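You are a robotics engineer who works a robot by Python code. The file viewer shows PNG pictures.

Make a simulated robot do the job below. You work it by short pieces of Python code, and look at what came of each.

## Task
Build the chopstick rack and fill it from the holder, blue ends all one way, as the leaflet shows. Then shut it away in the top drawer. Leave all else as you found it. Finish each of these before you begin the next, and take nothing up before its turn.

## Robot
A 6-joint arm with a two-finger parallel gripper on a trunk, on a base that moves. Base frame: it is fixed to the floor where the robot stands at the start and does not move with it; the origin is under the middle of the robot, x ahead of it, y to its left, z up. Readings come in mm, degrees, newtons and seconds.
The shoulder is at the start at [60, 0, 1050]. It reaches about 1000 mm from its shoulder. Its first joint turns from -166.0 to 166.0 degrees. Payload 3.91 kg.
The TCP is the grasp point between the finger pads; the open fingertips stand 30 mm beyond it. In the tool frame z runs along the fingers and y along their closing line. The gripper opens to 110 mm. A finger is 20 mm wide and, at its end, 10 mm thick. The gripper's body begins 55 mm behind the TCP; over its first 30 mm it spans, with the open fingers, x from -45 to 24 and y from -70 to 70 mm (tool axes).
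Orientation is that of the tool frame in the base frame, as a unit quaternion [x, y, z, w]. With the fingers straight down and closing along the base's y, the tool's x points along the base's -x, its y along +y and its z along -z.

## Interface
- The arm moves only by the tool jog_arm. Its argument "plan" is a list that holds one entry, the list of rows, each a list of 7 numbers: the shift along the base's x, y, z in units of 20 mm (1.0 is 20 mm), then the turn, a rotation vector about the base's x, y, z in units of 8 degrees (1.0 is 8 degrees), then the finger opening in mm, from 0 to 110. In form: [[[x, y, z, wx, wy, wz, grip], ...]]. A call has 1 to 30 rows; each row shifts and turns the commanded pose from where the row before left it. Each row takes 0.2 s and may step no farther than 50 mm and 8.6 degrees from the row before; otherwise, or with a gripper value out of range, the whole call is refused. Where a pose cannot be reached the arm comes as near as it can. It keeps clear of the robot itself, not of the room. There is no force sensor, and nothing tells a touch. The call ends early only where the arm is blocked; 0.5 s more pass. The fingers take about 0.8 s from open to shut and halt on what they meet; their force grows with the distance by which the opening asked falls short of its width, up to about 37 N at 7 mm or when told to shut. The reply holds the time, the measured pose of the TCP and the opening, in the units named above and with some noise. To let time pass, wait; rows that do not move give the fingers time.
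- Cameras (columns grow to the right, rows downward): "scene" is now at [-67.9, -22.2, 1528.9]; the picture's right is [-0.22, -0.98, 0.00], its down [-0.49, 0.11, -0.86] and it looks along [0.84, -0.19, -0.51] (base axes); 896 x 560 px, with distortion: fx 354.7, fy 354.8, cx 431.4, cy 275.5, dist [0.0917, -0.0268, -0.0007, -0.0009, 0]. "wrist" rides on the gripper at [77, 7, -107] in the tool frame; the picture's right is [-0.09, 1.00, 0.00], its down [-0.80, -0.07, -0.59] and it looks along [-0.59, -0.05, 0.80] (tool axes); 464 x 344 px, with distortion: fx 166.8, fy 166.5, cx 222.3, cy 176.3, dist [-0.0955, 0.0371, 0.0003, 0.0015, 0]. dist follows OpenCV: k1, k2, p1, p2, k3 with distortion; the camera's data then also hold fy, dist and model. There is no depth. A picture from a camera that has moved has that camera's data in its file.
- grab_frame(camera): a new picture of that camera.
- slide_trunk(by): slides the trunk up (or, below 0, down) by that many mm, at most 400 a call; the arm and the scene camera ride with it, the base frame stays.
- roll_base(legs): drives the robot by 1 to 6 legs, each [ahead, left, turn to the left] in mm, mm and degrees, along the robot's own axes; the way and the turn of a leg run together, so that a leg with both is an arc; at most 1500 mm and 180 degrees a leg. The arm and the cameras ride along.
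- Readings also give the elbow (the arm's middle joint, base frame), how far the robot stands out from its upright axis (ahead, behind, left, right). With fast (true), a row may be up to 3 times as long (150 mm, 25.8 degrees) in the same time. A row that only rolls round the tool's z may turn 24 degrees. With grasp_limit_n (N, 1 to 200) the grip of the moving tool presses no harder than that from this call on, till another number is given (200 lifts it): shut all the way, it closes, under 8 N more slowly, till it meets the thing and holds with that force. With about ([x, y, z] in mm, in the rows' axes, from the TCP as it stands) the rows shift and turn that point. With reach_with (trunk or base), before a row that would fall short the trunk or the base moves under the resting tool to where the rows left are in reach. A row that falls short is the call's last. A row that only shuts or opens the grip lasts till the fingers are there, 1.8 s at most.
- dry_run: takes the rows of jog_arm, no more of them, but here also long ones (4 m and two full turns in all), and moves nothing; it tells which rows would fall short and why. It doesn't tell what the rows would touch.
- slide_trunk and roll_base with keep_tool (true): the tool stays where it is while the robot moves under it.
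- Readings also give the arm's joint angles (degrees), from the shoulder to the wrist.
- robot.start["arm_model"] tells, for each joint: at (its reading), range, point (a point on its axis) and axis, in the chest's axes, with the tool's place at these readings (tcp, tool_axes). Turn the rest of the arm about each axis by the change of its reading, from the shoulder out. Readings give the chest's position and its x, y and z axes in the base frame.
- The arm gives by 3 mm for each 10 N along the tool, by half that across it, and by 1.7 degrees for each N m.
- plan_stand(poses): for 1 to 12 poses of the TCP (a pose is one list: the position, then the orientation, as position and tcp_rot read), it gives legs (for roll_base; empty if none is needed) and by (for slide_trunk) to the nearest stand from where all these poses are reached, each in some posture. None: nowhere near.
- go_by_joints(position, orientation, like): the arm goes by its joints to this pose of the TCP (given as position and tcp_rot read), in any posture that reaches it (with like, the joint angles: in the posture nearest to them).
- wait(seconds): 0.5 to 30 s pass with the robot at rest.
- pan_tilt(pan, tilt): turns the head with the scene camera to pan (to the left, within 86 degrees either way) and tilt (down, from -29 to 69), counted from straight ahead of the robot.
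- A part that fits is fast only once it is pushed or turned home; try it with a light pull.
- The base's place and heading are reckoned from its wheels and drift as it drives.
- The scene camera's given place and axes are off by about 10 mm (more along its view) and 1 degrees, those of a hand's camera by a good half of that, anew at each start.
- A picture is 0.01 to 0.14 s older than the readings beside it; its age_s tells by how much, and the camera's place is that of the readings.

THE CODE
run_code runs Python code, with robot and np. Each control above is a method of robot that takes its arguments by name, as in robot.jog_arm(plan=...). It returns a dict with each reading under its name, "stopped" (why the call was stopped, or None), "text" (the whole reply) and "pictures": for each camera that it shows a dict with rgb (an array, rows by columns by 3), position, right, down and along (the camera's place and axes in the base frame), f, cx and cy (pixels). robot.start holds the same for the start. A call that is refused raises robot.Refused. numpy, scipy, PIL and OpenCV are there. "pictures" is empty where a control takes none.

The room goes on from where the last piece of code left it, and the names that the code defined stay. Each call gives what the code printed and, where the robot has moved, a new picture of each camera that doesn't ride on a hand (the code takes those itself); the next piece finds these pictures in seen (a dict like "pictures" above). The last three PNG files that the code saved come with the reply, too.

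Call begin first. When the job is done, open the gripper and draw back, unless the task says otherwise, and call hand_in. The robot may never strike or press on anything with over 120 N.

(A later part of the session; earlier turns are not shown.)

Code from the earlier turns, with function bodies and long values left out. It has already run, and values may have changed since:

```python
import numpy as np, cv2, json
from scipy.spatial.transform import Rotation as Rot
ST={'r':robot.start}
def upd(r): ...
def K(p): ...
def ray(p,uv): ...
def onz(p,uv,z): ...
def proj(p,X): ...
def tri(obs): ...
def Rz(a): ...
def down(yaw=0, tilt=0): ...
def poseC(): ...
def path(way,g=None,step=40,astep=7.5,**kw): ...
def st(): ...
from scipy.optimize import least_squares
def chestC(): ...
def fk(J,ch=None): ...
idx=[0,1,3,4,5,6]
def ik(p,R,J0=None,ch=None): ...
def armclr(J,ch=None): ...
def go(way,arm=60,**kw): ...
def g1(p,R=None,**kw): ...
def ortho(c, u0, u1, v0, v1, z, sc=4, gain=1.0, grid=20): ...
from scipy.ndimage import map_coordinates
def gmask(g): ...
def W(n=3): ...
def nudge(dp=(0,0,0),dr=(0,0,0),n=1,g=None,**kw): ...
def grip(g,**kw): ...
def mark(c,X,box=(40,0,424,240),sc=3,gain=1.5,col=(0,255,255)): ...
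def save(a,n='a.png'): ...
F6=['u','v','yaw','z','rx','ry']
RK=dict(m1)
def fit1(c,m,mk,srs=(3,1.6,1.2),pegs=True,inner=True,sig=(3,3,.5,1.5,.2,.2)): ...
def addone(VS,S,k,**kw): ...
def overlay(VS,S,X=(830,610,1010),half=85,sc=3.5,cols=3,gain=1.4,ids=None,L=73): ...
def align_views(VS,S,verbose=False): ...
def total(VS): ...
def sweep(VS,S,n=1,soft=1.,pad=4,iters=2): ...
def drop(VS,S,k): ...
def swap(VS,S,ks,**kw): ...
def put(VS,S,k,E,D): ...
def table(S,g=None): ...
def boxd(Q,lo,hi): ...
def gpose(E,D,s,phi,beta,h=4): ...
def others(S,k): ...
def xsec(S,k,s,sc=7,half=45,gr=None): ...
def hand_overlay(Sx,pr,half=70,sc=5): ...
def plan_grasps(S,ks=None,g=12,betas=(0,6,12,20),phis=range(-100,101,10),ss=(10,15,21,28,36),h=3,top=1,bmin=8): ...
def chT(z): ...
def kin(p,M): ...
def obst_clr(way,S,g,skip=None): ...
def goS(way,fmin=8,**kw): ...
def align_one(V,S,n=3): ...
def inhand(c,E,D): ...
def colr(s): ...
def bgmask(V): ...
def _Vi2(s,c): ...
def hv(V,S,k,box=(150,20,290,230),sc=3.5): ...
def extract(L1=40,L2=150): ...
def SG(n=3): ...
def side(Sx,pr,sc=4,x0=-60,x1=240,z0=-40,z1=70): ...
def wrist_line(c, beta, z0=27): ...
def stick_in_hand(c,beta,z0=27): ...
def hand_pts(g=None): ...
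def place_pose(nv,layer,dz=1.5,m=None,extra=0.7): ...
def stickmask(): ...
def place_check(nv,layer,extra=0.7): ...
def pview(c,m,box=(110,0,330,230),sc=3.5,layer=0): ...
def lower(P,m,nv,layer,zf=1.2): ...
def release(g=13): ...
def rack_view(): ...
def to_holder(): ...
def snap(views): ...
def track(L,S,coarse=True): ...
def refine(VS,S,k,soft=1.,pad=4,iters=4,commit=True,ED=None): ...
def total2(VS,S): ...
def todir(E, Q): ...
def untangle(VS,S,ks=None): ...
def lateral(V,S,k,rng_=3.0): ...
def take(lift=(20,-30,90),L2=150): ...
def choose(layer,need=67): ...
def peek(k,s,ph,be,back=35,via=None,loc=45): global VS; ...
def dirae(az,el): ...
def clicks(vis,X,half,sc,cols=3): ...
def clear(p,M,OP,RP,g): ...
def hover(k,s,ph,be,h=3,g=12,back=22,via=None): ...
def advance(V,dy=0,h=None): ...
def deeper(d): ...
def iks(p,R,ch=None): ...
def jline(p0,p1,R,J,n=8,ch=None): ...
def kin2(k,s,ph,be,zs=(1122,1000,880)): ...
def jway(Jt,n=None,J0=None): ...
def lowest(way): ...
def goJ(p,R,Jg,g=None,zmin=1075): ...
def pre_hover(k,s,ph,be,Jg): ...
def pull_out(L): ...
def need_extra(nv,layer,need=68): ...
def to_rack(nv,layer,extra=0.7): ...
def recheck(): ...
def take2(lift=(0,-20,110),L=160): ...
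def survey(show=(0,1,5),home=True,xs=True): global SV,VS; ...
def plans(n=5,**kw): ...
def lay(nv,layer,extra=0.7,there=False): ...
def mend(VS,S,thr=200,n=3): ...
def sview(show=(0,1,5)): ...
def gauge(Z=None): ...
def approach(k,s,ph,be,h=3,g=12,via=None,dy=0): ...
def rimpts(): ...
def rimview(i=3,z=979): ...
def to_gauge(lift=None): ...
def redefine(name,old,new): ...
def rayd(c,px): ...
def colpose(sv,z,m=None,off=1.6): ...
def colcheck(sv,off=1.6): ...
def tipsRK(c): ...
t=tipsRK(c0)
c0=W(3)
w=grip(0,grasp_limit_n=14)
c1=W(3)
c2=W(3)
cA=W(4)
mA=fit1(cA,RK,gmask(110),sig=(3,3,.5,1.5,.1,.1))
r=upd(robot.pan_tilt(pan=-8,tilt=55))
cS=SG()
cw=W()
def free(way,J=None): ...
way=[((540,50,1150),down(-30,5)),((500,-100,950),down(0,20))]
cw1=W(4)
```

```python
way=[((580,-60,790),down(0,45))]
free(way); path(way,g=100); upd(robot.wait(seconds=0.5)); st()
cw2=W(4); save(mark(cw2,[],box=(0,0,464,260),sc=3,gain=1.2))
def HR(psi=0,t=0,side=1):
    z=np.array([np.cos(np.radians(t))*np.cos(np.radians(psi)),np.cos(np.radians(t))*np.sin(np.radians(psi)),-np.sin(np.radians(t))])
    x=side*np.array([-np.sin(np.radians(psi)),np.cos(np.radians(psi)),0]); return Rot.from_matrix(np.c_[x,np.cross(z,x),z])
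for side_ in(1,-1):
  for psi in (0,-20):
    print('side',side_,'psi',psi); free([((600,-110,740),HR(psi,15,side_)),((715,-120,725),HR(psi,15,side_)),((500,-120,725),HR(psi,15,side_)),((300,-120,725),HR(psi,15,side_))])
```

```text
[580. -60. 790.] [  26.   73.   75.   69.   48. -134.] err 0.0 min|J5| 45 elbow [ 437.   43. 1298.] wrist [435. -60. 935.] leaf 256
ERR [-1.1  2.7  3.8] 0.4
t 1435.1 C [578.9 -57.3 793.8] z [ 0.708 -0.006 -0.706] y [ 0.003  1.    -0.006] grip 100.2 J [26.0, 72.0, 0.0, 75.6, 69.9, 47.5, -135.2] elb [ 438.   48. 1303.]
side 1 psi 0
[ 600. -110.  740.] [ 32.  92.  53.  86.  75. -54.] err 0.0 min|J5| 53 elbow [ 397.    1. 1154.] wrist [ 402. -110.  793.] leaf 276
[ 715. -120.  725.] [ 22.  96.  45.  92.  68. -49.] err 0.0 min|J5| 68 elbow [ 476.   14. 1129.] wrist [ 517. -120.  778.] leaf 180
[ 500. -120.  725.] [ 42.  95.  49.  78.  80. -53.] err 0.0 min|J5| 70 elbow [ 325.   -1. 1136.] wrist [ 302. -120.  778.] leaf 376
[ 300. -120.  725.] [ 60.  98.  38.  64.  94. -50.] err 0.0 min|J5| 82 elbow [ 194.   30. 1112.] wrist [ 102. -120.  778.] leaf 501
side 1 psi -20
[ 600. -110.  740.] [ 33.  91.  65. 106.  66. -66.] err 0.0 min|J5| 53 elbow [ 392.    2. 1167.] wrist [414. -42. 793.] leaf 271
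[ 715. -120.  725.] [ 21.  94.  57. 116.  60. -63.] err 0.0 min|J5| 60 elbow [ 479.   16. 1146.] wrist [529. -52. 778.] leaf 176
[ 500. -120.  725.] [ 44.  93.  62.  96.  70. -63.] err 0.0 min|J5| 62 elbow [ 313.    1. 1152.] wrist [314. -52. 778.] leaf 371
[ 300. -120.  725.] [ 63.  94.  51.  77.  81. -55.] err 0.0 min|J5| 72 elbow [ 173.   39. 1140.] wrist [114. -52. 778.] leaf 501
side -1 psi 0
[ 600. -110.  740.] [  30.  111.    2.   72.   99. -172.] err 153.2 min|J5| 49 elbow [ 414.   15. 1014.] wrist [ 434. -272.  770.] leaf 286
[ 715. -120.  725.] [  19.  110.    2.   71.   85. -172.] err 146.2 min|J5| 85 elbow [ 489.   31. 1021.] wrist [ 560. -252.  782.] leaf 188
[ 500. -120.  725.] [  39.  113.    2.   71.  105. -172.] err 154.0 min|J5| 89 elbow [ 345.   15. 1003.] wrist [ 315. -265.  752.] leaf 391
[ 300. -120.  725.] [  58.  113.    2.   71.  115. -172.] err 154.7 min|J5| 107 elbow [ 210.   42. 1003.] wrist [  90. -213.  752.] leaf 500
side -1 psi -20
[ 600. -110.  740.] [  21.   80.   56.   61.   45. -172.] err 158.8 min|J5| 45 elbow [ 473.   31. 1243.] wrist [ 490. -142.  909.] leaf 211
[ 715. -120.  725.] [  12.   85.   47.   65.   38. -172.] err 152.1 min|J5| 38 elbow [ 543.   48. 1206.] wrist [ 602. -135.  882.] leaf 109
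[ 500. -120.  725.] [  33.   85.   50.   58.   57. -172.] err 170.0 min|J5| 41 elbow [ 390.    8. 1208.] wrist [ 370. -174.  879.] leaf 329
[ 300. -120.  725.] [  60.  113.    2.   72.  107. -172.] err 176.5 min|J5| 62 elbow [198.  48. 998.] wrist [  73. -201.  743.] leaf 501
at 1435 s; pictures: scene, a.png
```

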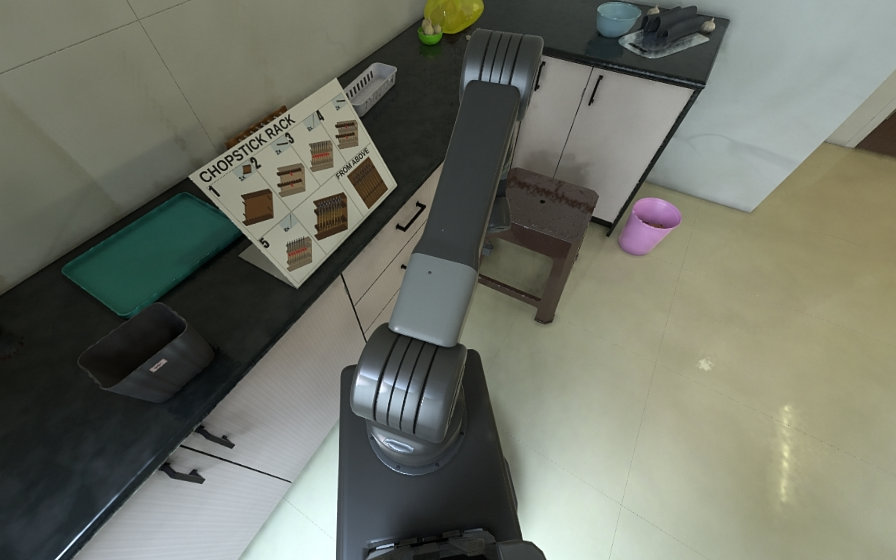

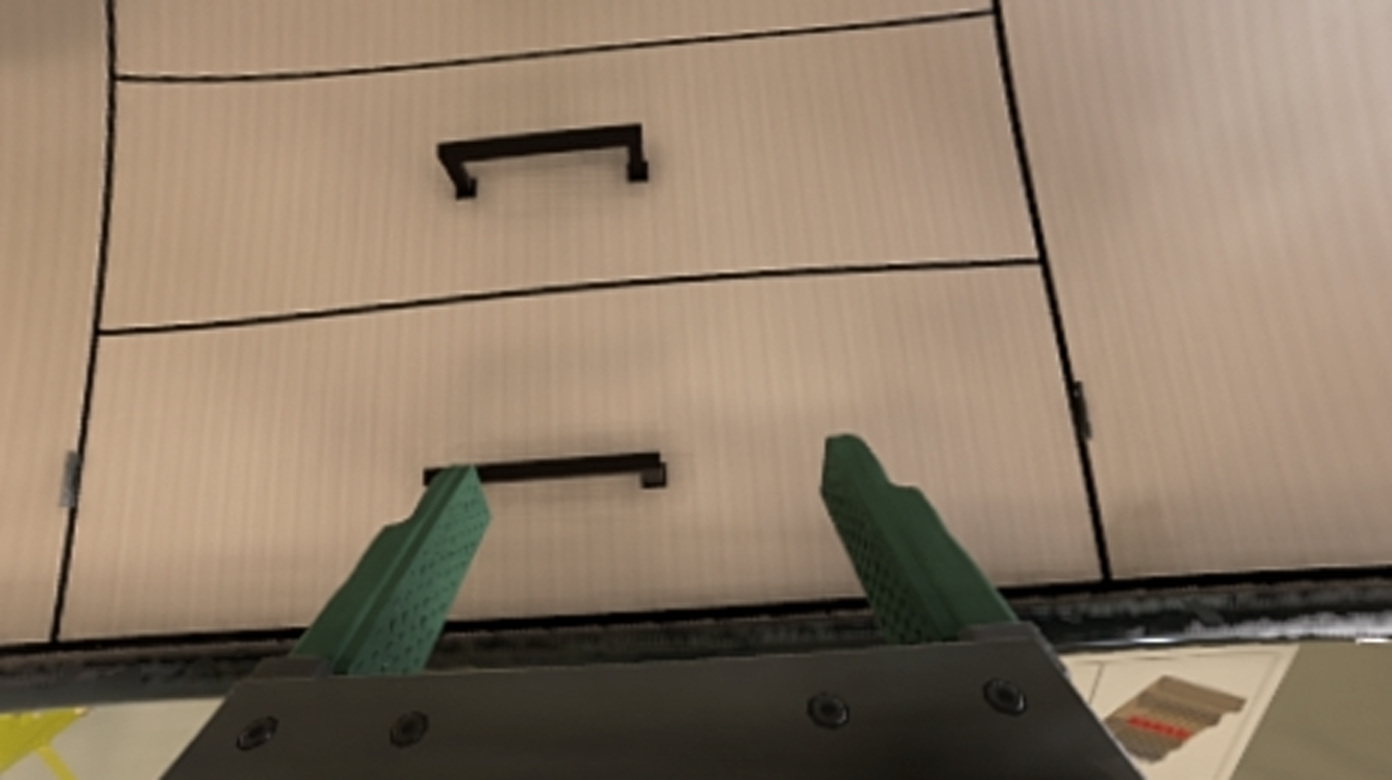

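```python
T3=lambda a,b: tri([(cw1,(np.array(a)+.5)/3-.5),(cw2,(np.array(b)+.5)/3-.5)])
for nm,a,b in [('gapL',(945,369),(1041,261)),('gapR',(357,409),(98,333)),('gap2L',(888,271),(997,12)),('gap2R',(405,307),(114,77)),('barL',(718,453),(659,459)),('barR',(569,465),(425,476)),('footL',(713,476),(654,476)),('foot2L',(685,234),(638,171)),('foot2R',(601,240),(466,189))]:
    X,e=T3(a,b); print(nm,X.round(1),e)
def onu(c,px,u): d=ray(c,px)[0]; o=c['position']; return o+d*(u-o[0])/d[0]
uf=(T3((945,369),(1041,261))[0][0]+T3((357,409),(98,333))[0][0])/2
print('top',onu(cw2,np.array((1106,577))/3,uf).round(1),onu(cw2,np.array((56,640))/3,uf).round(1))
way=[((590,-110,750),HR(-5,15,1))]
free(way); path(way,g=50); upd(robot.wait(seconds=0.5)); st()
cw3=W(4); save(mark(cw3,[],box=(0,0,464,260),sc=3,gain=1.2))
```

```text
gapL [742.9 187.  610.2] [0.1, 0.1]
gapR [ 728.6 -433.9  609. ] [0.1, 0.1]
gap2L [729.7 175.9 439.8] [1.5, 1.5]
gap2R [ 730.3 -435.2  415.2] [0.6, 0.6]
barL [709.5 -60.4 733.4] [0.6, 0.6]
barR [ 708.5 -187.2  733.2] [0.8, 0.8]
footL [736.6 -65.1 735.4] [0.3, 0.3]
foot2L [537.4 -65.1 721.6] [14.8, 14.8]
foot2R [ 559.9 -116.5  689. ] [19.2, 19.2]
top [735.8 183.7 810.9] [ 735.8 -445.   811.8]
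[ 590. -110.  750.] [ 34.  90.  57.  89.  73. -57.] err 0.0 min|J5| 53 elbow [ 387.    1. 1169.] wrist [393. -93. 803.] leaf 283
t 1439.0 C [ 590.4 -111.2  747.3] z [ 0.963 -0.083 -0.257] y [ 0.255 -0.031  0.966] grip 52.4 J [33.6, 90.6, 0.0, 57.2, 89.5, 72.7, -56.2] elb [ 387.    1. 1165.]
at 1439 s; pictures: scene, a.png
```

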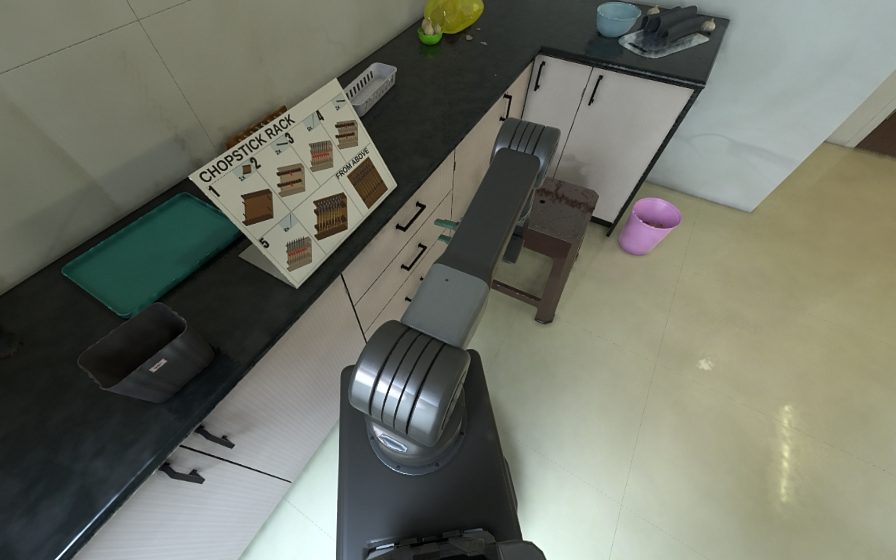

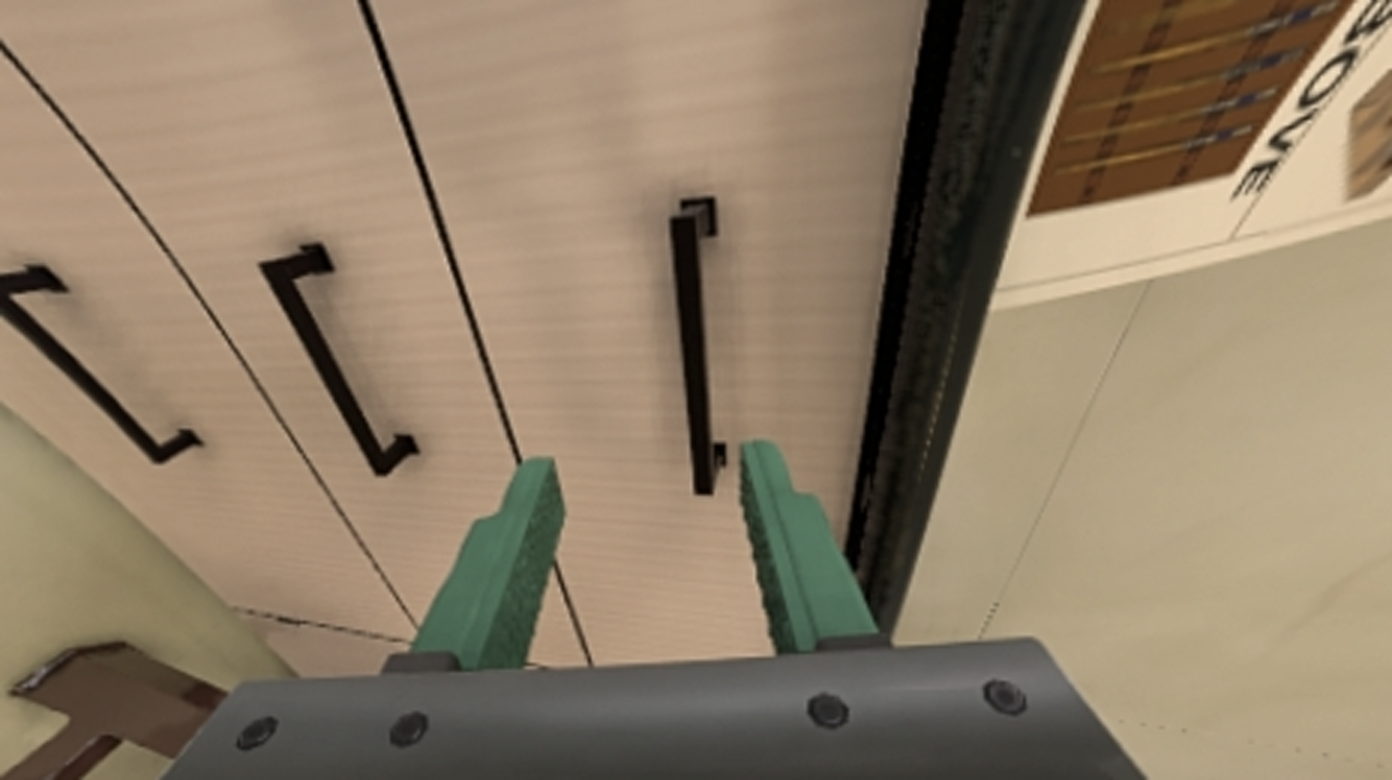

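```python
def darkline(c,A,B,n=40,w=3):
    P=np.linspace(A,B,n); uv=proj(c,P); g=c['rgb'].astype(float).sum(-1); out=[]
    T=np.gradient(uv,axis=0); T/=np.linalg.norm(T,axis=1)[:,None]; N=np.c_[-T[:,1],T[:,0]]; s=np.arange(-w,w+.01,.1)
    for q,nn in zip(uv,N):
        if not(4<q[0]<g.shape[1]-5 and 4<q[1]<g.shape[0]-5): continue
        pr=map_coordinates(g,[q[1]+s*nn[1],q[0]+s*nn[0]],order=1); d=np.clip((pr.max()+pr.min())/2-pr,0,None)
        out.append(q+nn*(d*s).sum()/d.sum())
    return np.array(out)
for nm,cc in (('cw1',cw1),('cw2',cw2)):
    for z_,A,B in ((610,(742.9,180,610),(728.6,-428,609)),(415,(742,180,416),(729,-428,415))):
        uv=darkline(cc,A,B); P=np.array([onz(cc,q,z_) for q in uv]).reshape(-1,3); k=np.polyfit(P[:,1],P[:,0],1); print(nm,z_,'yaw',round(-np.degrees(np.arctan(k[0])),2),'u@-122',round(np.polyval(k,-122),1),'res',np.std(P[:,0]-np.polyval(k,P[:,1])).round(2))
cS=SG()
for z_,a,b in ((610,(354,306),(452,174)),): pass
print(tri([(cw1,np.array((718,453))/3),(cw2,np.array((659,459))/3),(cw3,np.array((683,218))/3)]))
print(tri([(cw1,np.array((569,465))/3),(cw2,np.array((425,476))/3),(cw3,np.array((704,493))/3)]))
print(tri([(cw1,np.array((713,478))/3),(cw2,np.array((654,476))/3),(cw3,np.array((699,217))/3)]))
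save(ortho(cS,500,1000,-700,900,851,0.9,1.6,grid=100))
```

```text
cw1 610 yaw -1.45 u@-122 736.0 res 0.62
cw1 415 yaw -1.42 u@-122 737.3 res 2.73
cw2 610 yaw -1.5 u@-122 734.7 res 0.25
cw2 415 yaw -1.46 u@-122 738.1 res 0.09
(array([709.30424795, -60.16026952, 734.34810695]), [0.2, 0.9, 0.8])
(array([ 707.34612003, -186.55741864,  734.36209748]), [1.8, 0.6, 1.4])
(array([741.46315019, -65.09838207, 734.39865147]), [0.8, 0.7, 1.4])
at 1439 s; pictures: a.png
```

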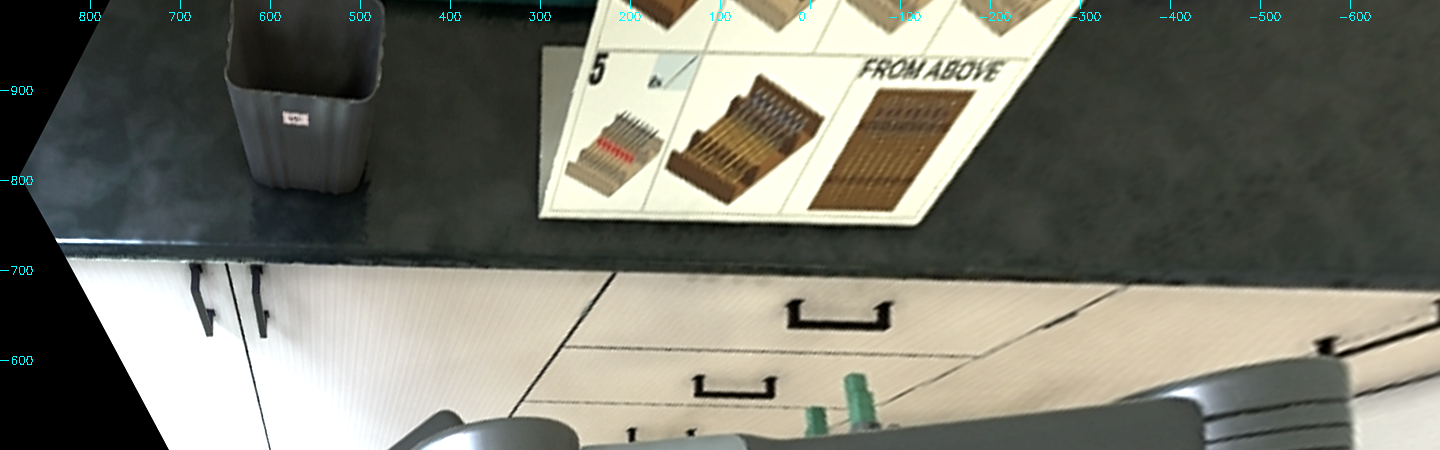

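```python
DY=-1.46; din=np.array([np.cos(np.radians(DY)),np.sin(np.radians(DY)),0]); dl=np.array([-din[1],din[0],0])
HB=np.array([708.3,-123.4,734.4])   # front face centre of the handle bar
RH=HR(DY,4,1); zt_=RH.apply([0,0,1])
pg=HB+din*5-zt_*14
way=[(pg-zt_*45,RH)]; free(way+[(pg,RH),(pg-din*420,RH)])
path(way,g=40,step=25); upd(robot.wait(seconds=0.5)); st()
c=W(4); X=[HB+dl*s_+[0,0,dz] for s_ in(-63,0,63) for dz in(-5,5)]
save(mark(c,X,box=(60,0,404,260),sc=3.5,gain=1.3)); cw4=c
```

```text
[ 654. -122.  739.] [ 29.  98.  45.  96.  81. -54.] err 0.0 min|J5| 77 elbow [ 424.    3. 1110.] wrist [ 450. -117.  753.] leaf 237
[ 699. -123.  735.] [ 25.  99.  43.  99.  78. -52.] err 0.0 min|J5| 78 elbow [ 455.    9. 1103.] wrist [ 495. -118.  750.] leaf 200
[ 279. -112.  735.] [ 63. 102.  33.  70. 104. -48.] err 0.0 min|J5| 80 elbow [ 171.   42. 1083.] wrist [  75. -107.  750.] leaf 501
t 1440.6 C [ 655.8 -120.2  738.7] z [ 0.997 -0.026 -0.071] y [ 0.071 -0.001  0.997] grip 40.0 J [28.6, 98.0, 0.0, 45.7, 96.1, 80.6, -54.1] elb [ 425.    6. 1110.]
at 1441 s; pictures: scene, a.png
```

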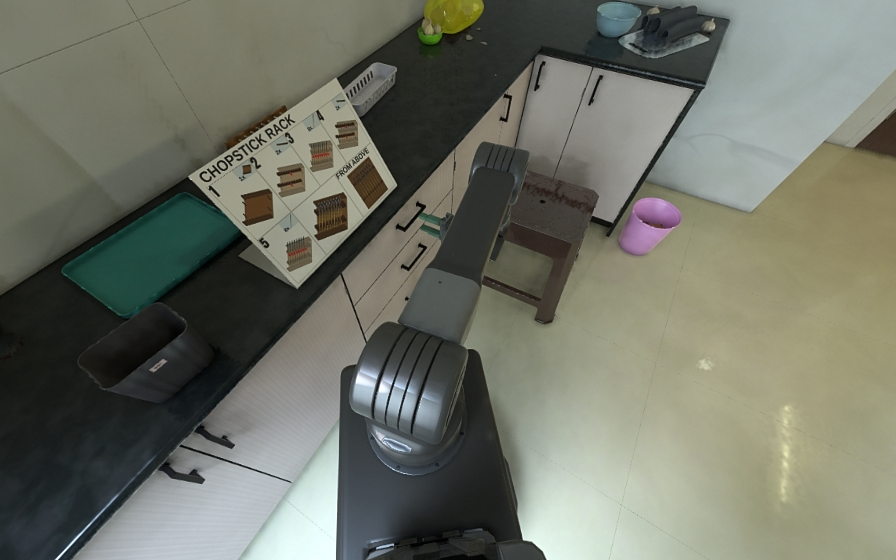

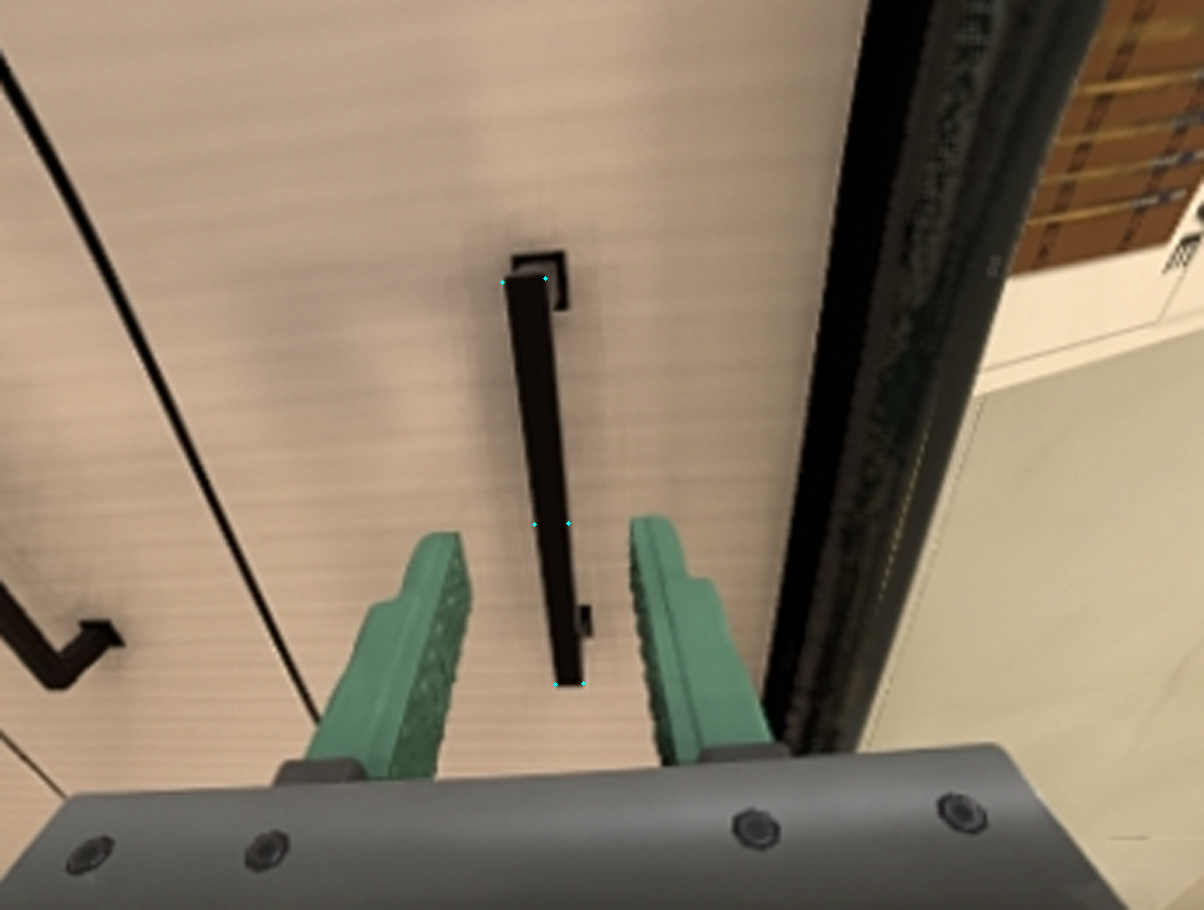

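```python
path([(pg+[0,0,0.3],RH)],step=10); upd(robot.wait(seconds=0.5)); st(); c0=W(2)
w=grip(0,grasp_limit_n=30); print('width',w); c1=W(2); P0=poseC()[0]
assert 6<w<14
nudge(-din*60,n=10); upd(robot.wait(seconds=0.5)); st(); c2=W(2); print('moved',(poseC()[0]-P0).round(1))
save(np.hstack([mark(q,[],box=(110,0,330,230),sc=2.5,gain=1.3) for q in(c0,c1,c2)]))
```

```text
t 1442.5 C [ 697.9 -124.2  737. ] z [ 0.997 -0.026 -0.071] y [ 0.071 -0.001  0.997] grip 40.0 J [24.8, 98.8, 0.0, 42.9, 98.9, 78.1, -52.3] elb [ 457.   12. 1104.]
width 10.1
t 1447.4 C [ 639.3 -122.5  735.3] z [ 0.998 -0.024 -0.061] y [ 0.061 -0.002  0.998] grip 10.1 J [30.3, 98.5, 0.0, 45.2, 94.9, 82.0, -53.8] elb [ 411.    3. 1108.]
moved [-57.9   1.5  -0.5]
at 1447 s; pictures: scene, a.png
```

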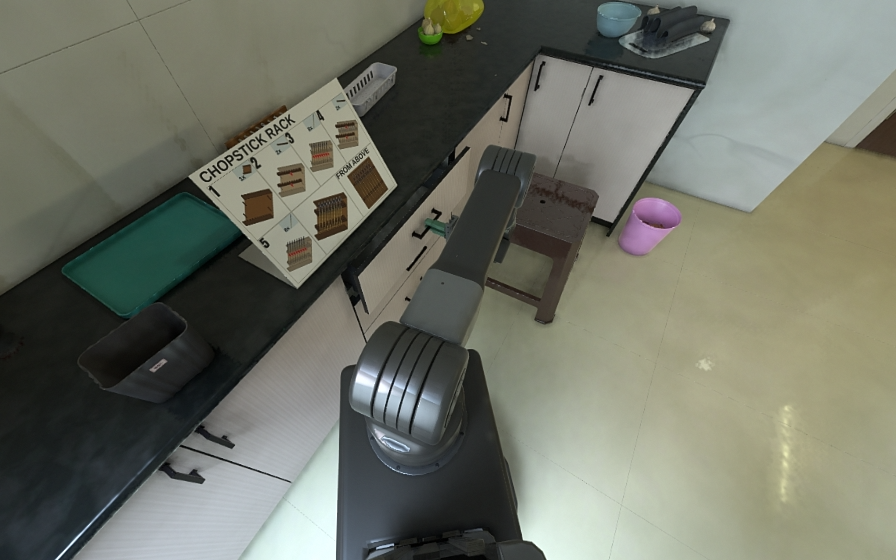

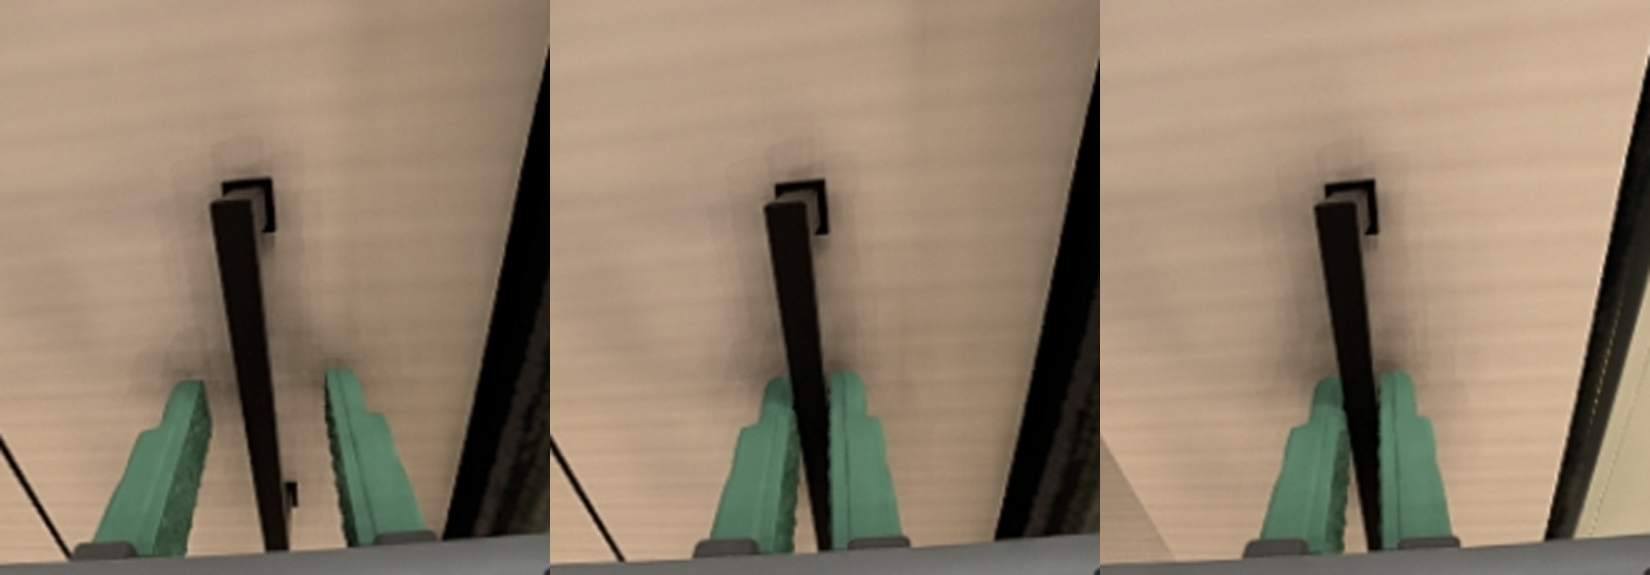

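```python
def pull(d,step=10):
    p0=poseC()[0]; r=nudge(-din*d,n=max(2,int(abs(d)/step))); upd(robot.wait(seconds=0.5)); p,R=poseC()
    print('out',round((P0-p)@din,1),'step',round((p0-p)@din,1),'lat',round((p-P0)@dl,1),'dz',round(p[2]-P0[2],1),'grip',ST['r']['grip_width'],r['stopped']); return (p0-p)@din
pull(100); pull(100)
c2=W(2); save(mark(c2,[],box=(110,0,330,230),sc=2.5,gain=1.3))
```

```text
out 158.9 step 101.0 lat -1.0 dz -0.5 grip 10.1 None
out 260.9 step 102.0 lat -1.2 dz -0.1 grip 10.1 None
at 1453 s; pictures: scene, a.png
```

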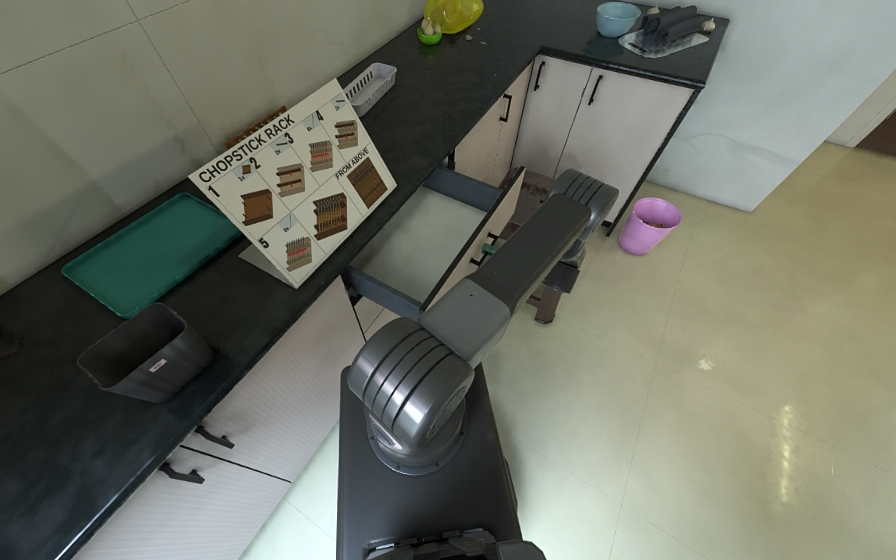

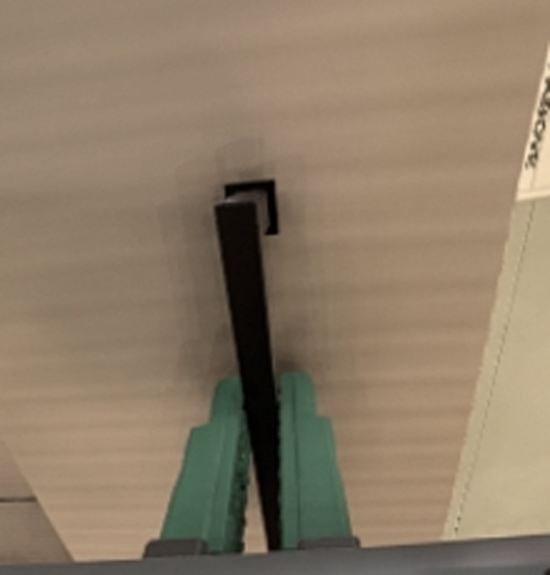

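```python
def hsig(c): return cv2.cvtColor(c['rgb'][60:110,185:235],cv2.COLOR_RGB2GRAY).astype(np.float32)
ref=hsig(c2)
for i in range(9):
    d=pull(15,step=5); c=W(1); sh=cv2.phaseCorrelate(ref,hsig(c))[0]; print('   handle shift px',np.round(sh,2))
    if d<11.5 or np.hypot(*sh)>1.2: break
save(mark(c,[],box=(110,0,330,230),sc=2.5,gain=1.3))
```

```text
out 274.5 step 13.6 lat -0.0 dz -0.1 grip 10.1 None
   handle shift px [0.03 0.07]
out 289.7 step 15.3 lat -0.1 dz -0.2 grip 10.1 None
   handle shift px [ 0.04 -0.05]
out 303.5 step 13.8 lat -1.4 dz 0.9 grip 10.1 None
   handle shift px [ 0.04 -0.04]
out 319.9 step 16.5 lat -1.6 dz 0.3 grip 10.1 None
   handle shift px [-0.03 -0.05]
out 334.7 step 14.8 lat -0.5 dz 0.1 grip 10.1 None
   handle shift px [-0.05 -0.08]
out 349.0 step 14.3 lat -1.4 dz 0.1 grip 10.1 None
   handle shift px [ 0.03 -0.1 ]
out 364.0 step 14.9 lat -0.6 dz 1.6 grip 10.1 None
   handle shift px [ 0.04 -0.05]
out 379.9 step 15.9 lat 0.5 dz 0.0 grip 10.1 None
   handle shift px [ 0.05 -0.03]
out 395.2 step 15.4 lat -0.5 dz -0.1 grip 10.1 None
   handle shift px [-0.04 -0.02]
at 1466 s; pictures: scene, a.png
```

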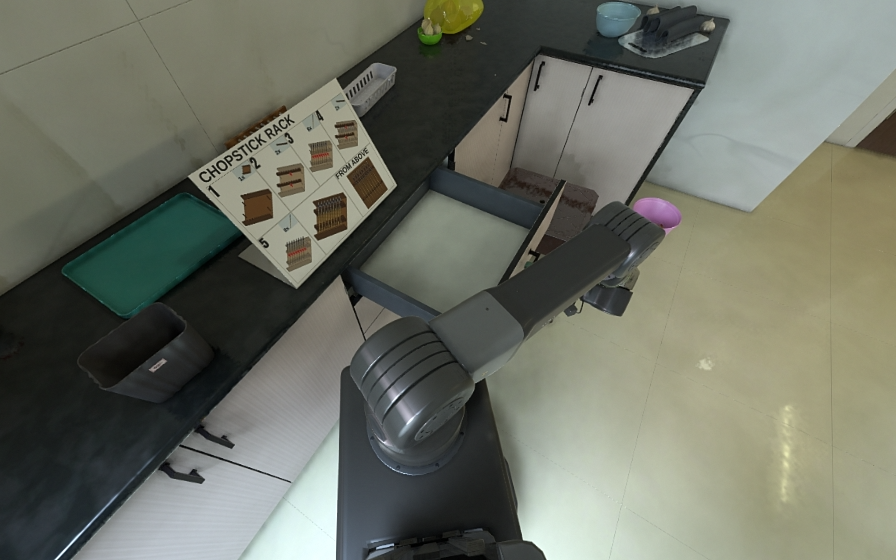

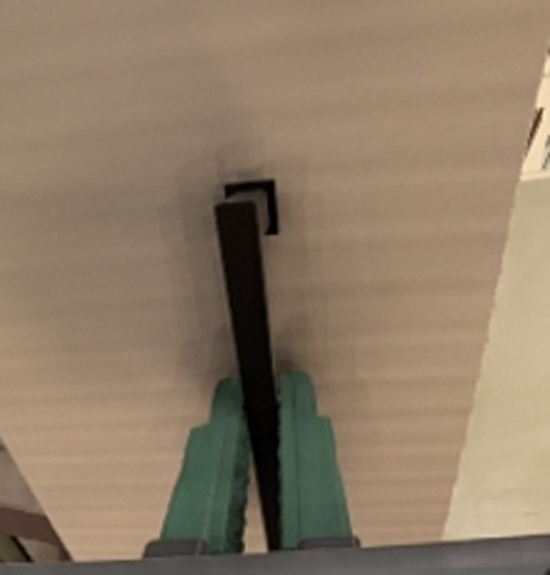

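```python
POPEN=poseC(); JOPEN=np.array(ST['r']['joint angles'])
grip(40); nudge(-din*45,n=5); st()
p,R=poseC()
way=[((p[0],p[1],900),R),((380,-110,980),down(-90,0)),((520,-110,960),down(-90,0))]
free(way)
```

```text
t 1469.0 C [ 255.4 -114.9  737.3] z [ 0.997 -0.029 -0.068] y [0.068 0.002 0.998] grip 40.5 J [65.0, 102.4, 0.0, 30.5, 69.0, 105.6, -47.0] elb [ 161.   49. 1077.]
[ 255. -115.  900.] [ 65.  82.  49.  69. 106. -45.] err 0.0 min|J5| 105 elbow [ 162.   57. 1234.] wrist [  51. -109.  914.] leaf 503
[ 380. -110.  980.] [28. 48. 81. -0. 51. 10.] err 0.0 min|J5| 51 elbow [ 402.  147. 1449.] wrist [ 380. -110. 1185.] leaf 444
[ 520. -110.  960.] [14. 52. 76. -0. 52. 24.] err 0.0 min|J5| 51 elbow [ 478.  146. 1427.] wrist [ 520. -110. 1165.] leaf 315
at 1469 s; pictures: scene
```

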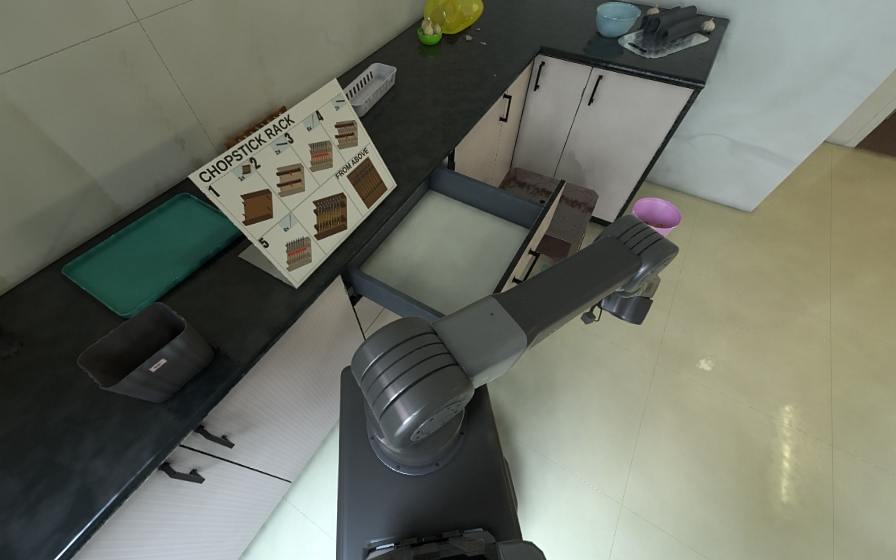

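```python
path(way[:2],g=110); path([((520,40,1000),down(-90))]); upd(robot.wait(seconds=0.5)); d1=W(4)
path([((520,-120,900),down(-90))]); upd(robot.wait(seconds=0.5)); d2=W(4)
path([((480,-120,920),down(0))]); upd(robot.wait(seconds=0.5)); d3=W(4); st()
save(mark(d1,[],box=(0,0,464,260),sc=3,gain=1.2),'a.png'); save(mark(d2,[],box=(0,0,464,260),sc=3,gain=1.2),'b.png'); save(mark(d3,[],box=(0,0,464,260),sc=3,gain=1.2),'c.png')
```

```text
t 1480.3 C [ 479.7 -119.9  917.6] z [-0.002  0.004 -1.   ] y [0.001 1.    0.004] grip 110.0 J [18.4, 56.0, 0.0, 76.4, -0.1, 47.6, -70.6] elb [ 468.  121. 1402.]
at 1480 s; pictures: scene, a.png, b.png, c.png
```

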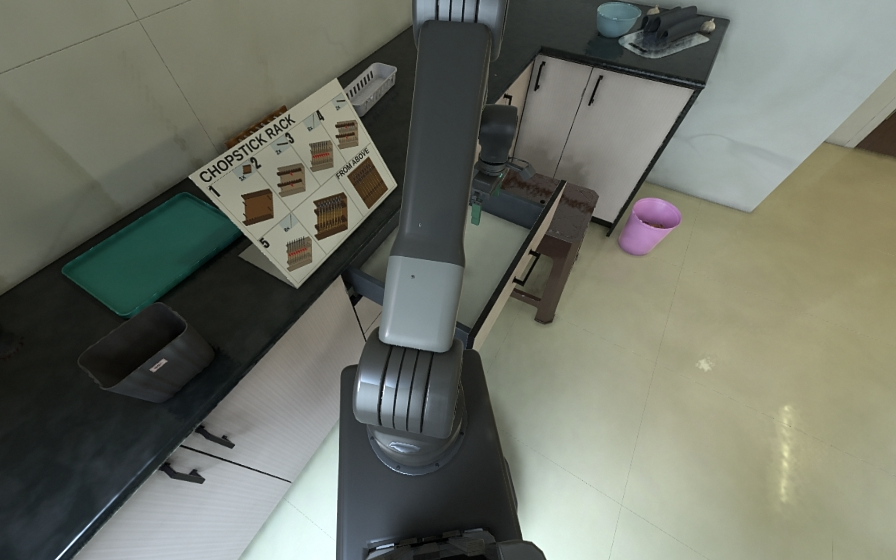

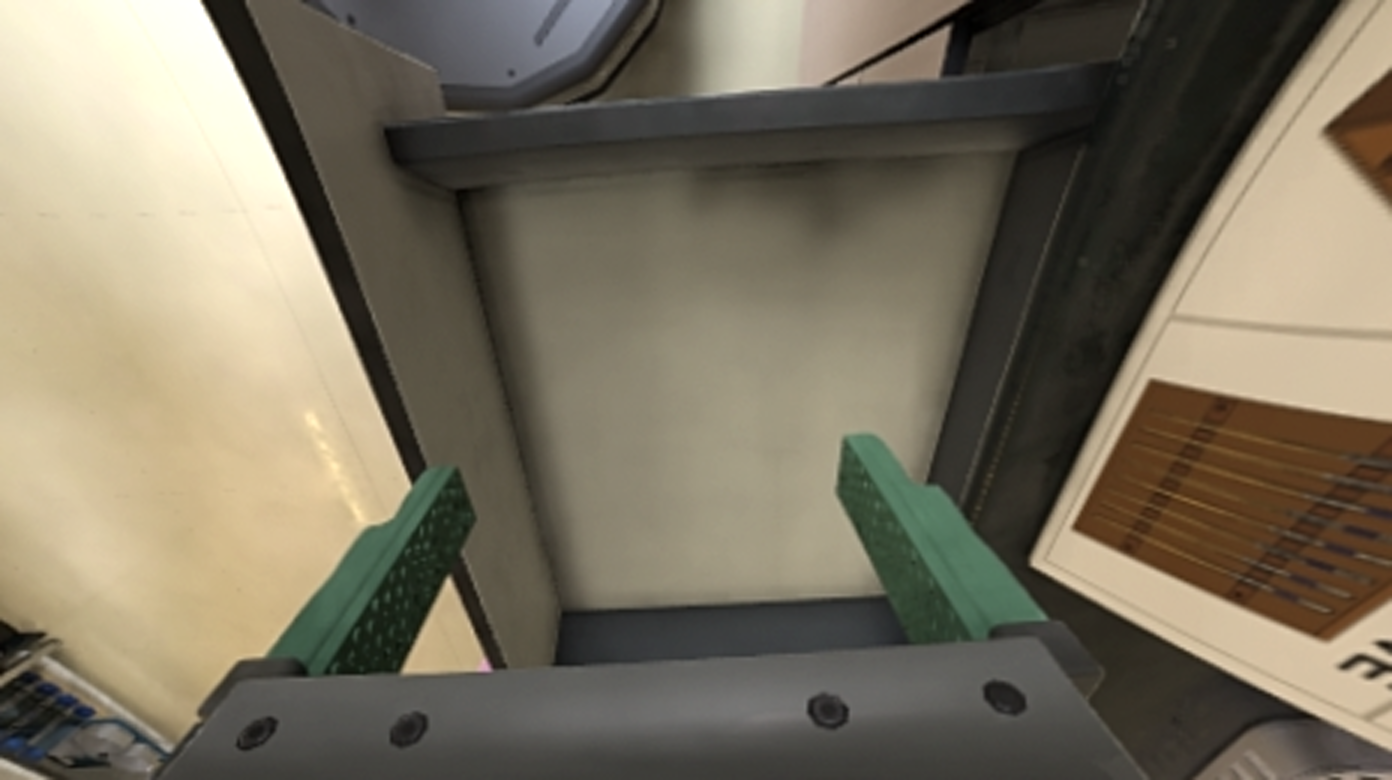

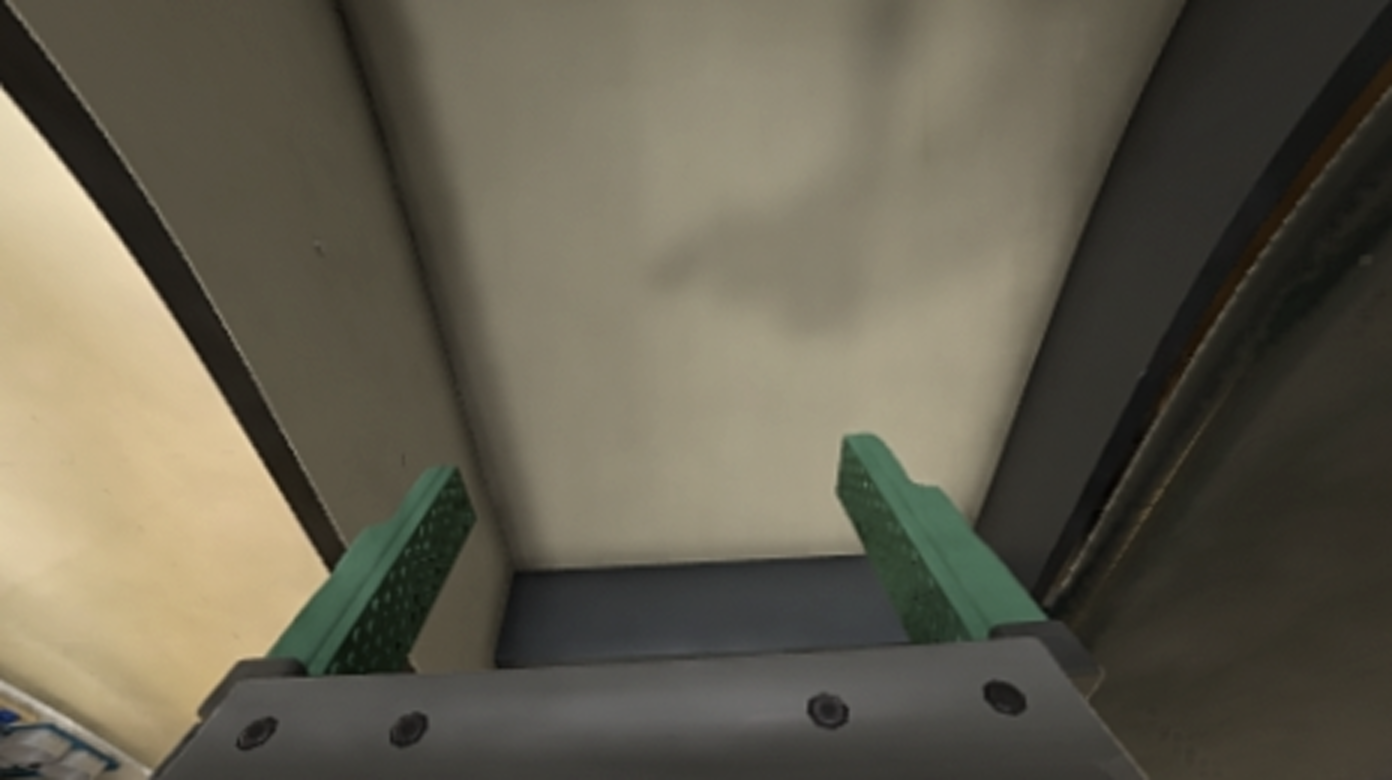

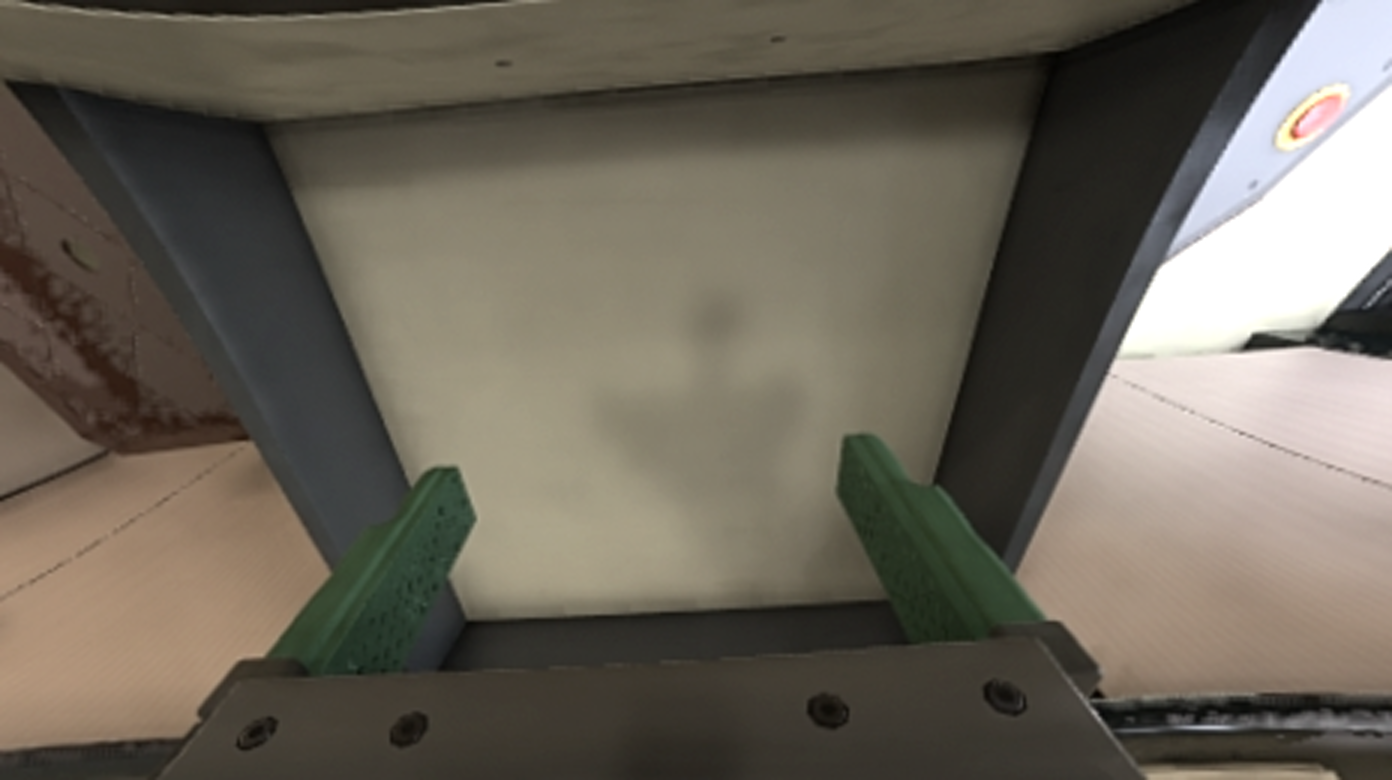

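```python
f3=lambda p:(np.array(p)+.5)/3-.5
print('floor front-left',tri([(d1,f3((457,190))),(d3,f3((1053,54)))]))
print('floor front-right',tri([(d1,f3((562,612))),(d2,f3((514,572))),(d3,f3((262,124)))]))
print('side top front-left inner',tri([(d1,f3((392,160))),(d3,f3((1272,0)))]))
zf=tri([(d1,f3((562,612))),(d2,f3((514,572))),(d3,f3((262,124)))])[0][2]
print('back-left',onz(d1,f3((1017,150)),zf).round(0),'back-right',onz(d3,f3((467,620)),zf).round(0))
print('front top inner edge',[onz(d1,f3(q),811).round(0) for q in((246,0),(425,465))],[onz(d2,f3(q),811).round(0) for q in((8,0),(347,545))])
print('counter edge',[onz(d1,f3(q),845).round(0) for q in((1143,0),(965,500))],[onz(d2,f3(q),845).round(0) for q in((1390,62),(1050,590))])
print('counter edge low',[onz(d2,f3(q),815).round(0) for q in((1390,62),(1050,590))],[onz(d1,f3(q),815).round(0) for q in((1143,0),(965,500))])
print('leaflet corner',onz(d1,f3((1030,567)),853).round(0))
```

```text
floor front-left (array([367.54290994, 119.69043903, 635.22610985]), [0.1, 0.1])
floor front-right (array([ 357.49135275, -345.71170334,  643.57154005]), [0.9, 1.0, 0.6])
side top front-left inner (array([372.80370135, 137.00925179, 734.69106775]), [4.0, 4.0])
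back-left [[796. 110. 644.]] back-right [[ 784. -357.  644.]]
front top inner edge [array([[367., 187., 811.]]), array([[359., -29., 811.]])] [array([[364.,   1., 811.]]), array([[ 360., -179.,  811.]])]
counter edge [array([[705., 150., 845.]]), array([[703., -64., 845.]])] [array([[691., -43., 845.]]), array([[ 686., -206.,  845.]])]
counter edge low [array([[722., -42., 815.]]), array([[ 717., -238.,  815.]])] [array([[726., 154., 815.]]), array([[724., -86., 815.]])]
leaflet corner [[ 759. -118.  853.]]
at 1480 s; pictures: none, as the robot has not moved
```

```python
def drect(x):
    u0,u1,v0,v1,z,yw=x; Rr=Rz(yw); c0=np.array([560,-120,0.])
    f=lambda a,b: Rr.apply(np.array([a,b,z])-c0)+c0
    return [(f(u0,v0),f(u0,v1)),(f(u1,v0),f(u1,v1)),(f(u0,v0),f(u1,v0)),(f(u0,v1),f(u1,v1))]
x=np.array([363,790,-351,116,640,-1.46])
mk=gmask(110)
for w in (3.5,2.5,2):
    obs=[]
    for ci,cc in enumerate((d1,d2,d3)):
        g=cc['rgb'].astype(float).sum(-1)
        for ei,(A,B) in enumerate(drect(x)):
            ts=np.linspace(0.06,0.94,40); P=A+(B-A)*ts[:,None]; uv=proj(cc,P); T=np.gradient(uv,axis=0); T/=np.linalg.norm(T,axis=1)[:,None]; N=np.c_[-T[:,1],T[:,0]]
            mid=proj(cc,[(560,-120,x[4])])[0]; s=np.arange(-w,w+.01,.1)
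            for t_,q,nn in zip(ts,uv,N):
                if not(5<q[0]<459 and 5<q[1]<339) or mk[int(q[1])-3:int(q[1])+4,int(q[0])-3:int(q[0])+4].min()==0: continue
                if nn@(mid-q)<0: nn=-nn
                pr=map_coordinates(g,[q[1]+s*nn[1],q[0]+s*nn[0]],order=1); d=np.gradient(pr)
                if d.max()<1.2: continue
                d=np.clip(d-0.6*d.max(),0,None); obs.append((ci,ei,t_,q+nn*(d*s).sum()/d.sum(),nn))
    def res(x):
        E=drect(x); return np.array([(proj((d1,d2,d3)[ci],[E[ei][0]+(E[ei][1]-E[ei][0])*t_])[0]-q)@nn for ci,ei,t_,q,nn in obs])
    s=least_squares(res,x,loss='soft_l1',f_scale=0.3); x=s.x; print(x.round(1),len(obs),np.abs(s.fun).mean().round(2))
r=res(x)
for ci in range(3): print([ (ei,round(float(np.median([r[i] for i,o in enumerate(obs) if o[0]==ci and o[1]==ei] or [np.nan])),2)) for ei in range(4)])
DR=x.copy()
```

```text
[ 364.1  795.7 -354.6  114.9  637.2   -1.4] 333 0.42
[ 364.6  794.9 -354.   114.5  638.2   -1.4] 330 0.37
[ 364.3  795.  -354.1  114.5  638.1   -1.4] 328 0.32
[(0, -0.22), (1, -0.42), (2, -0.17), (3, -0.27)]
[(0, -0.24), (1, 0.16), (2, -0.13), (3, nan)]
[(0, 0.43), (1, 0.04), (2, 0.25), (3, 0.2)]
at 1480 s; pictures: none, as the robot has not moved
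```

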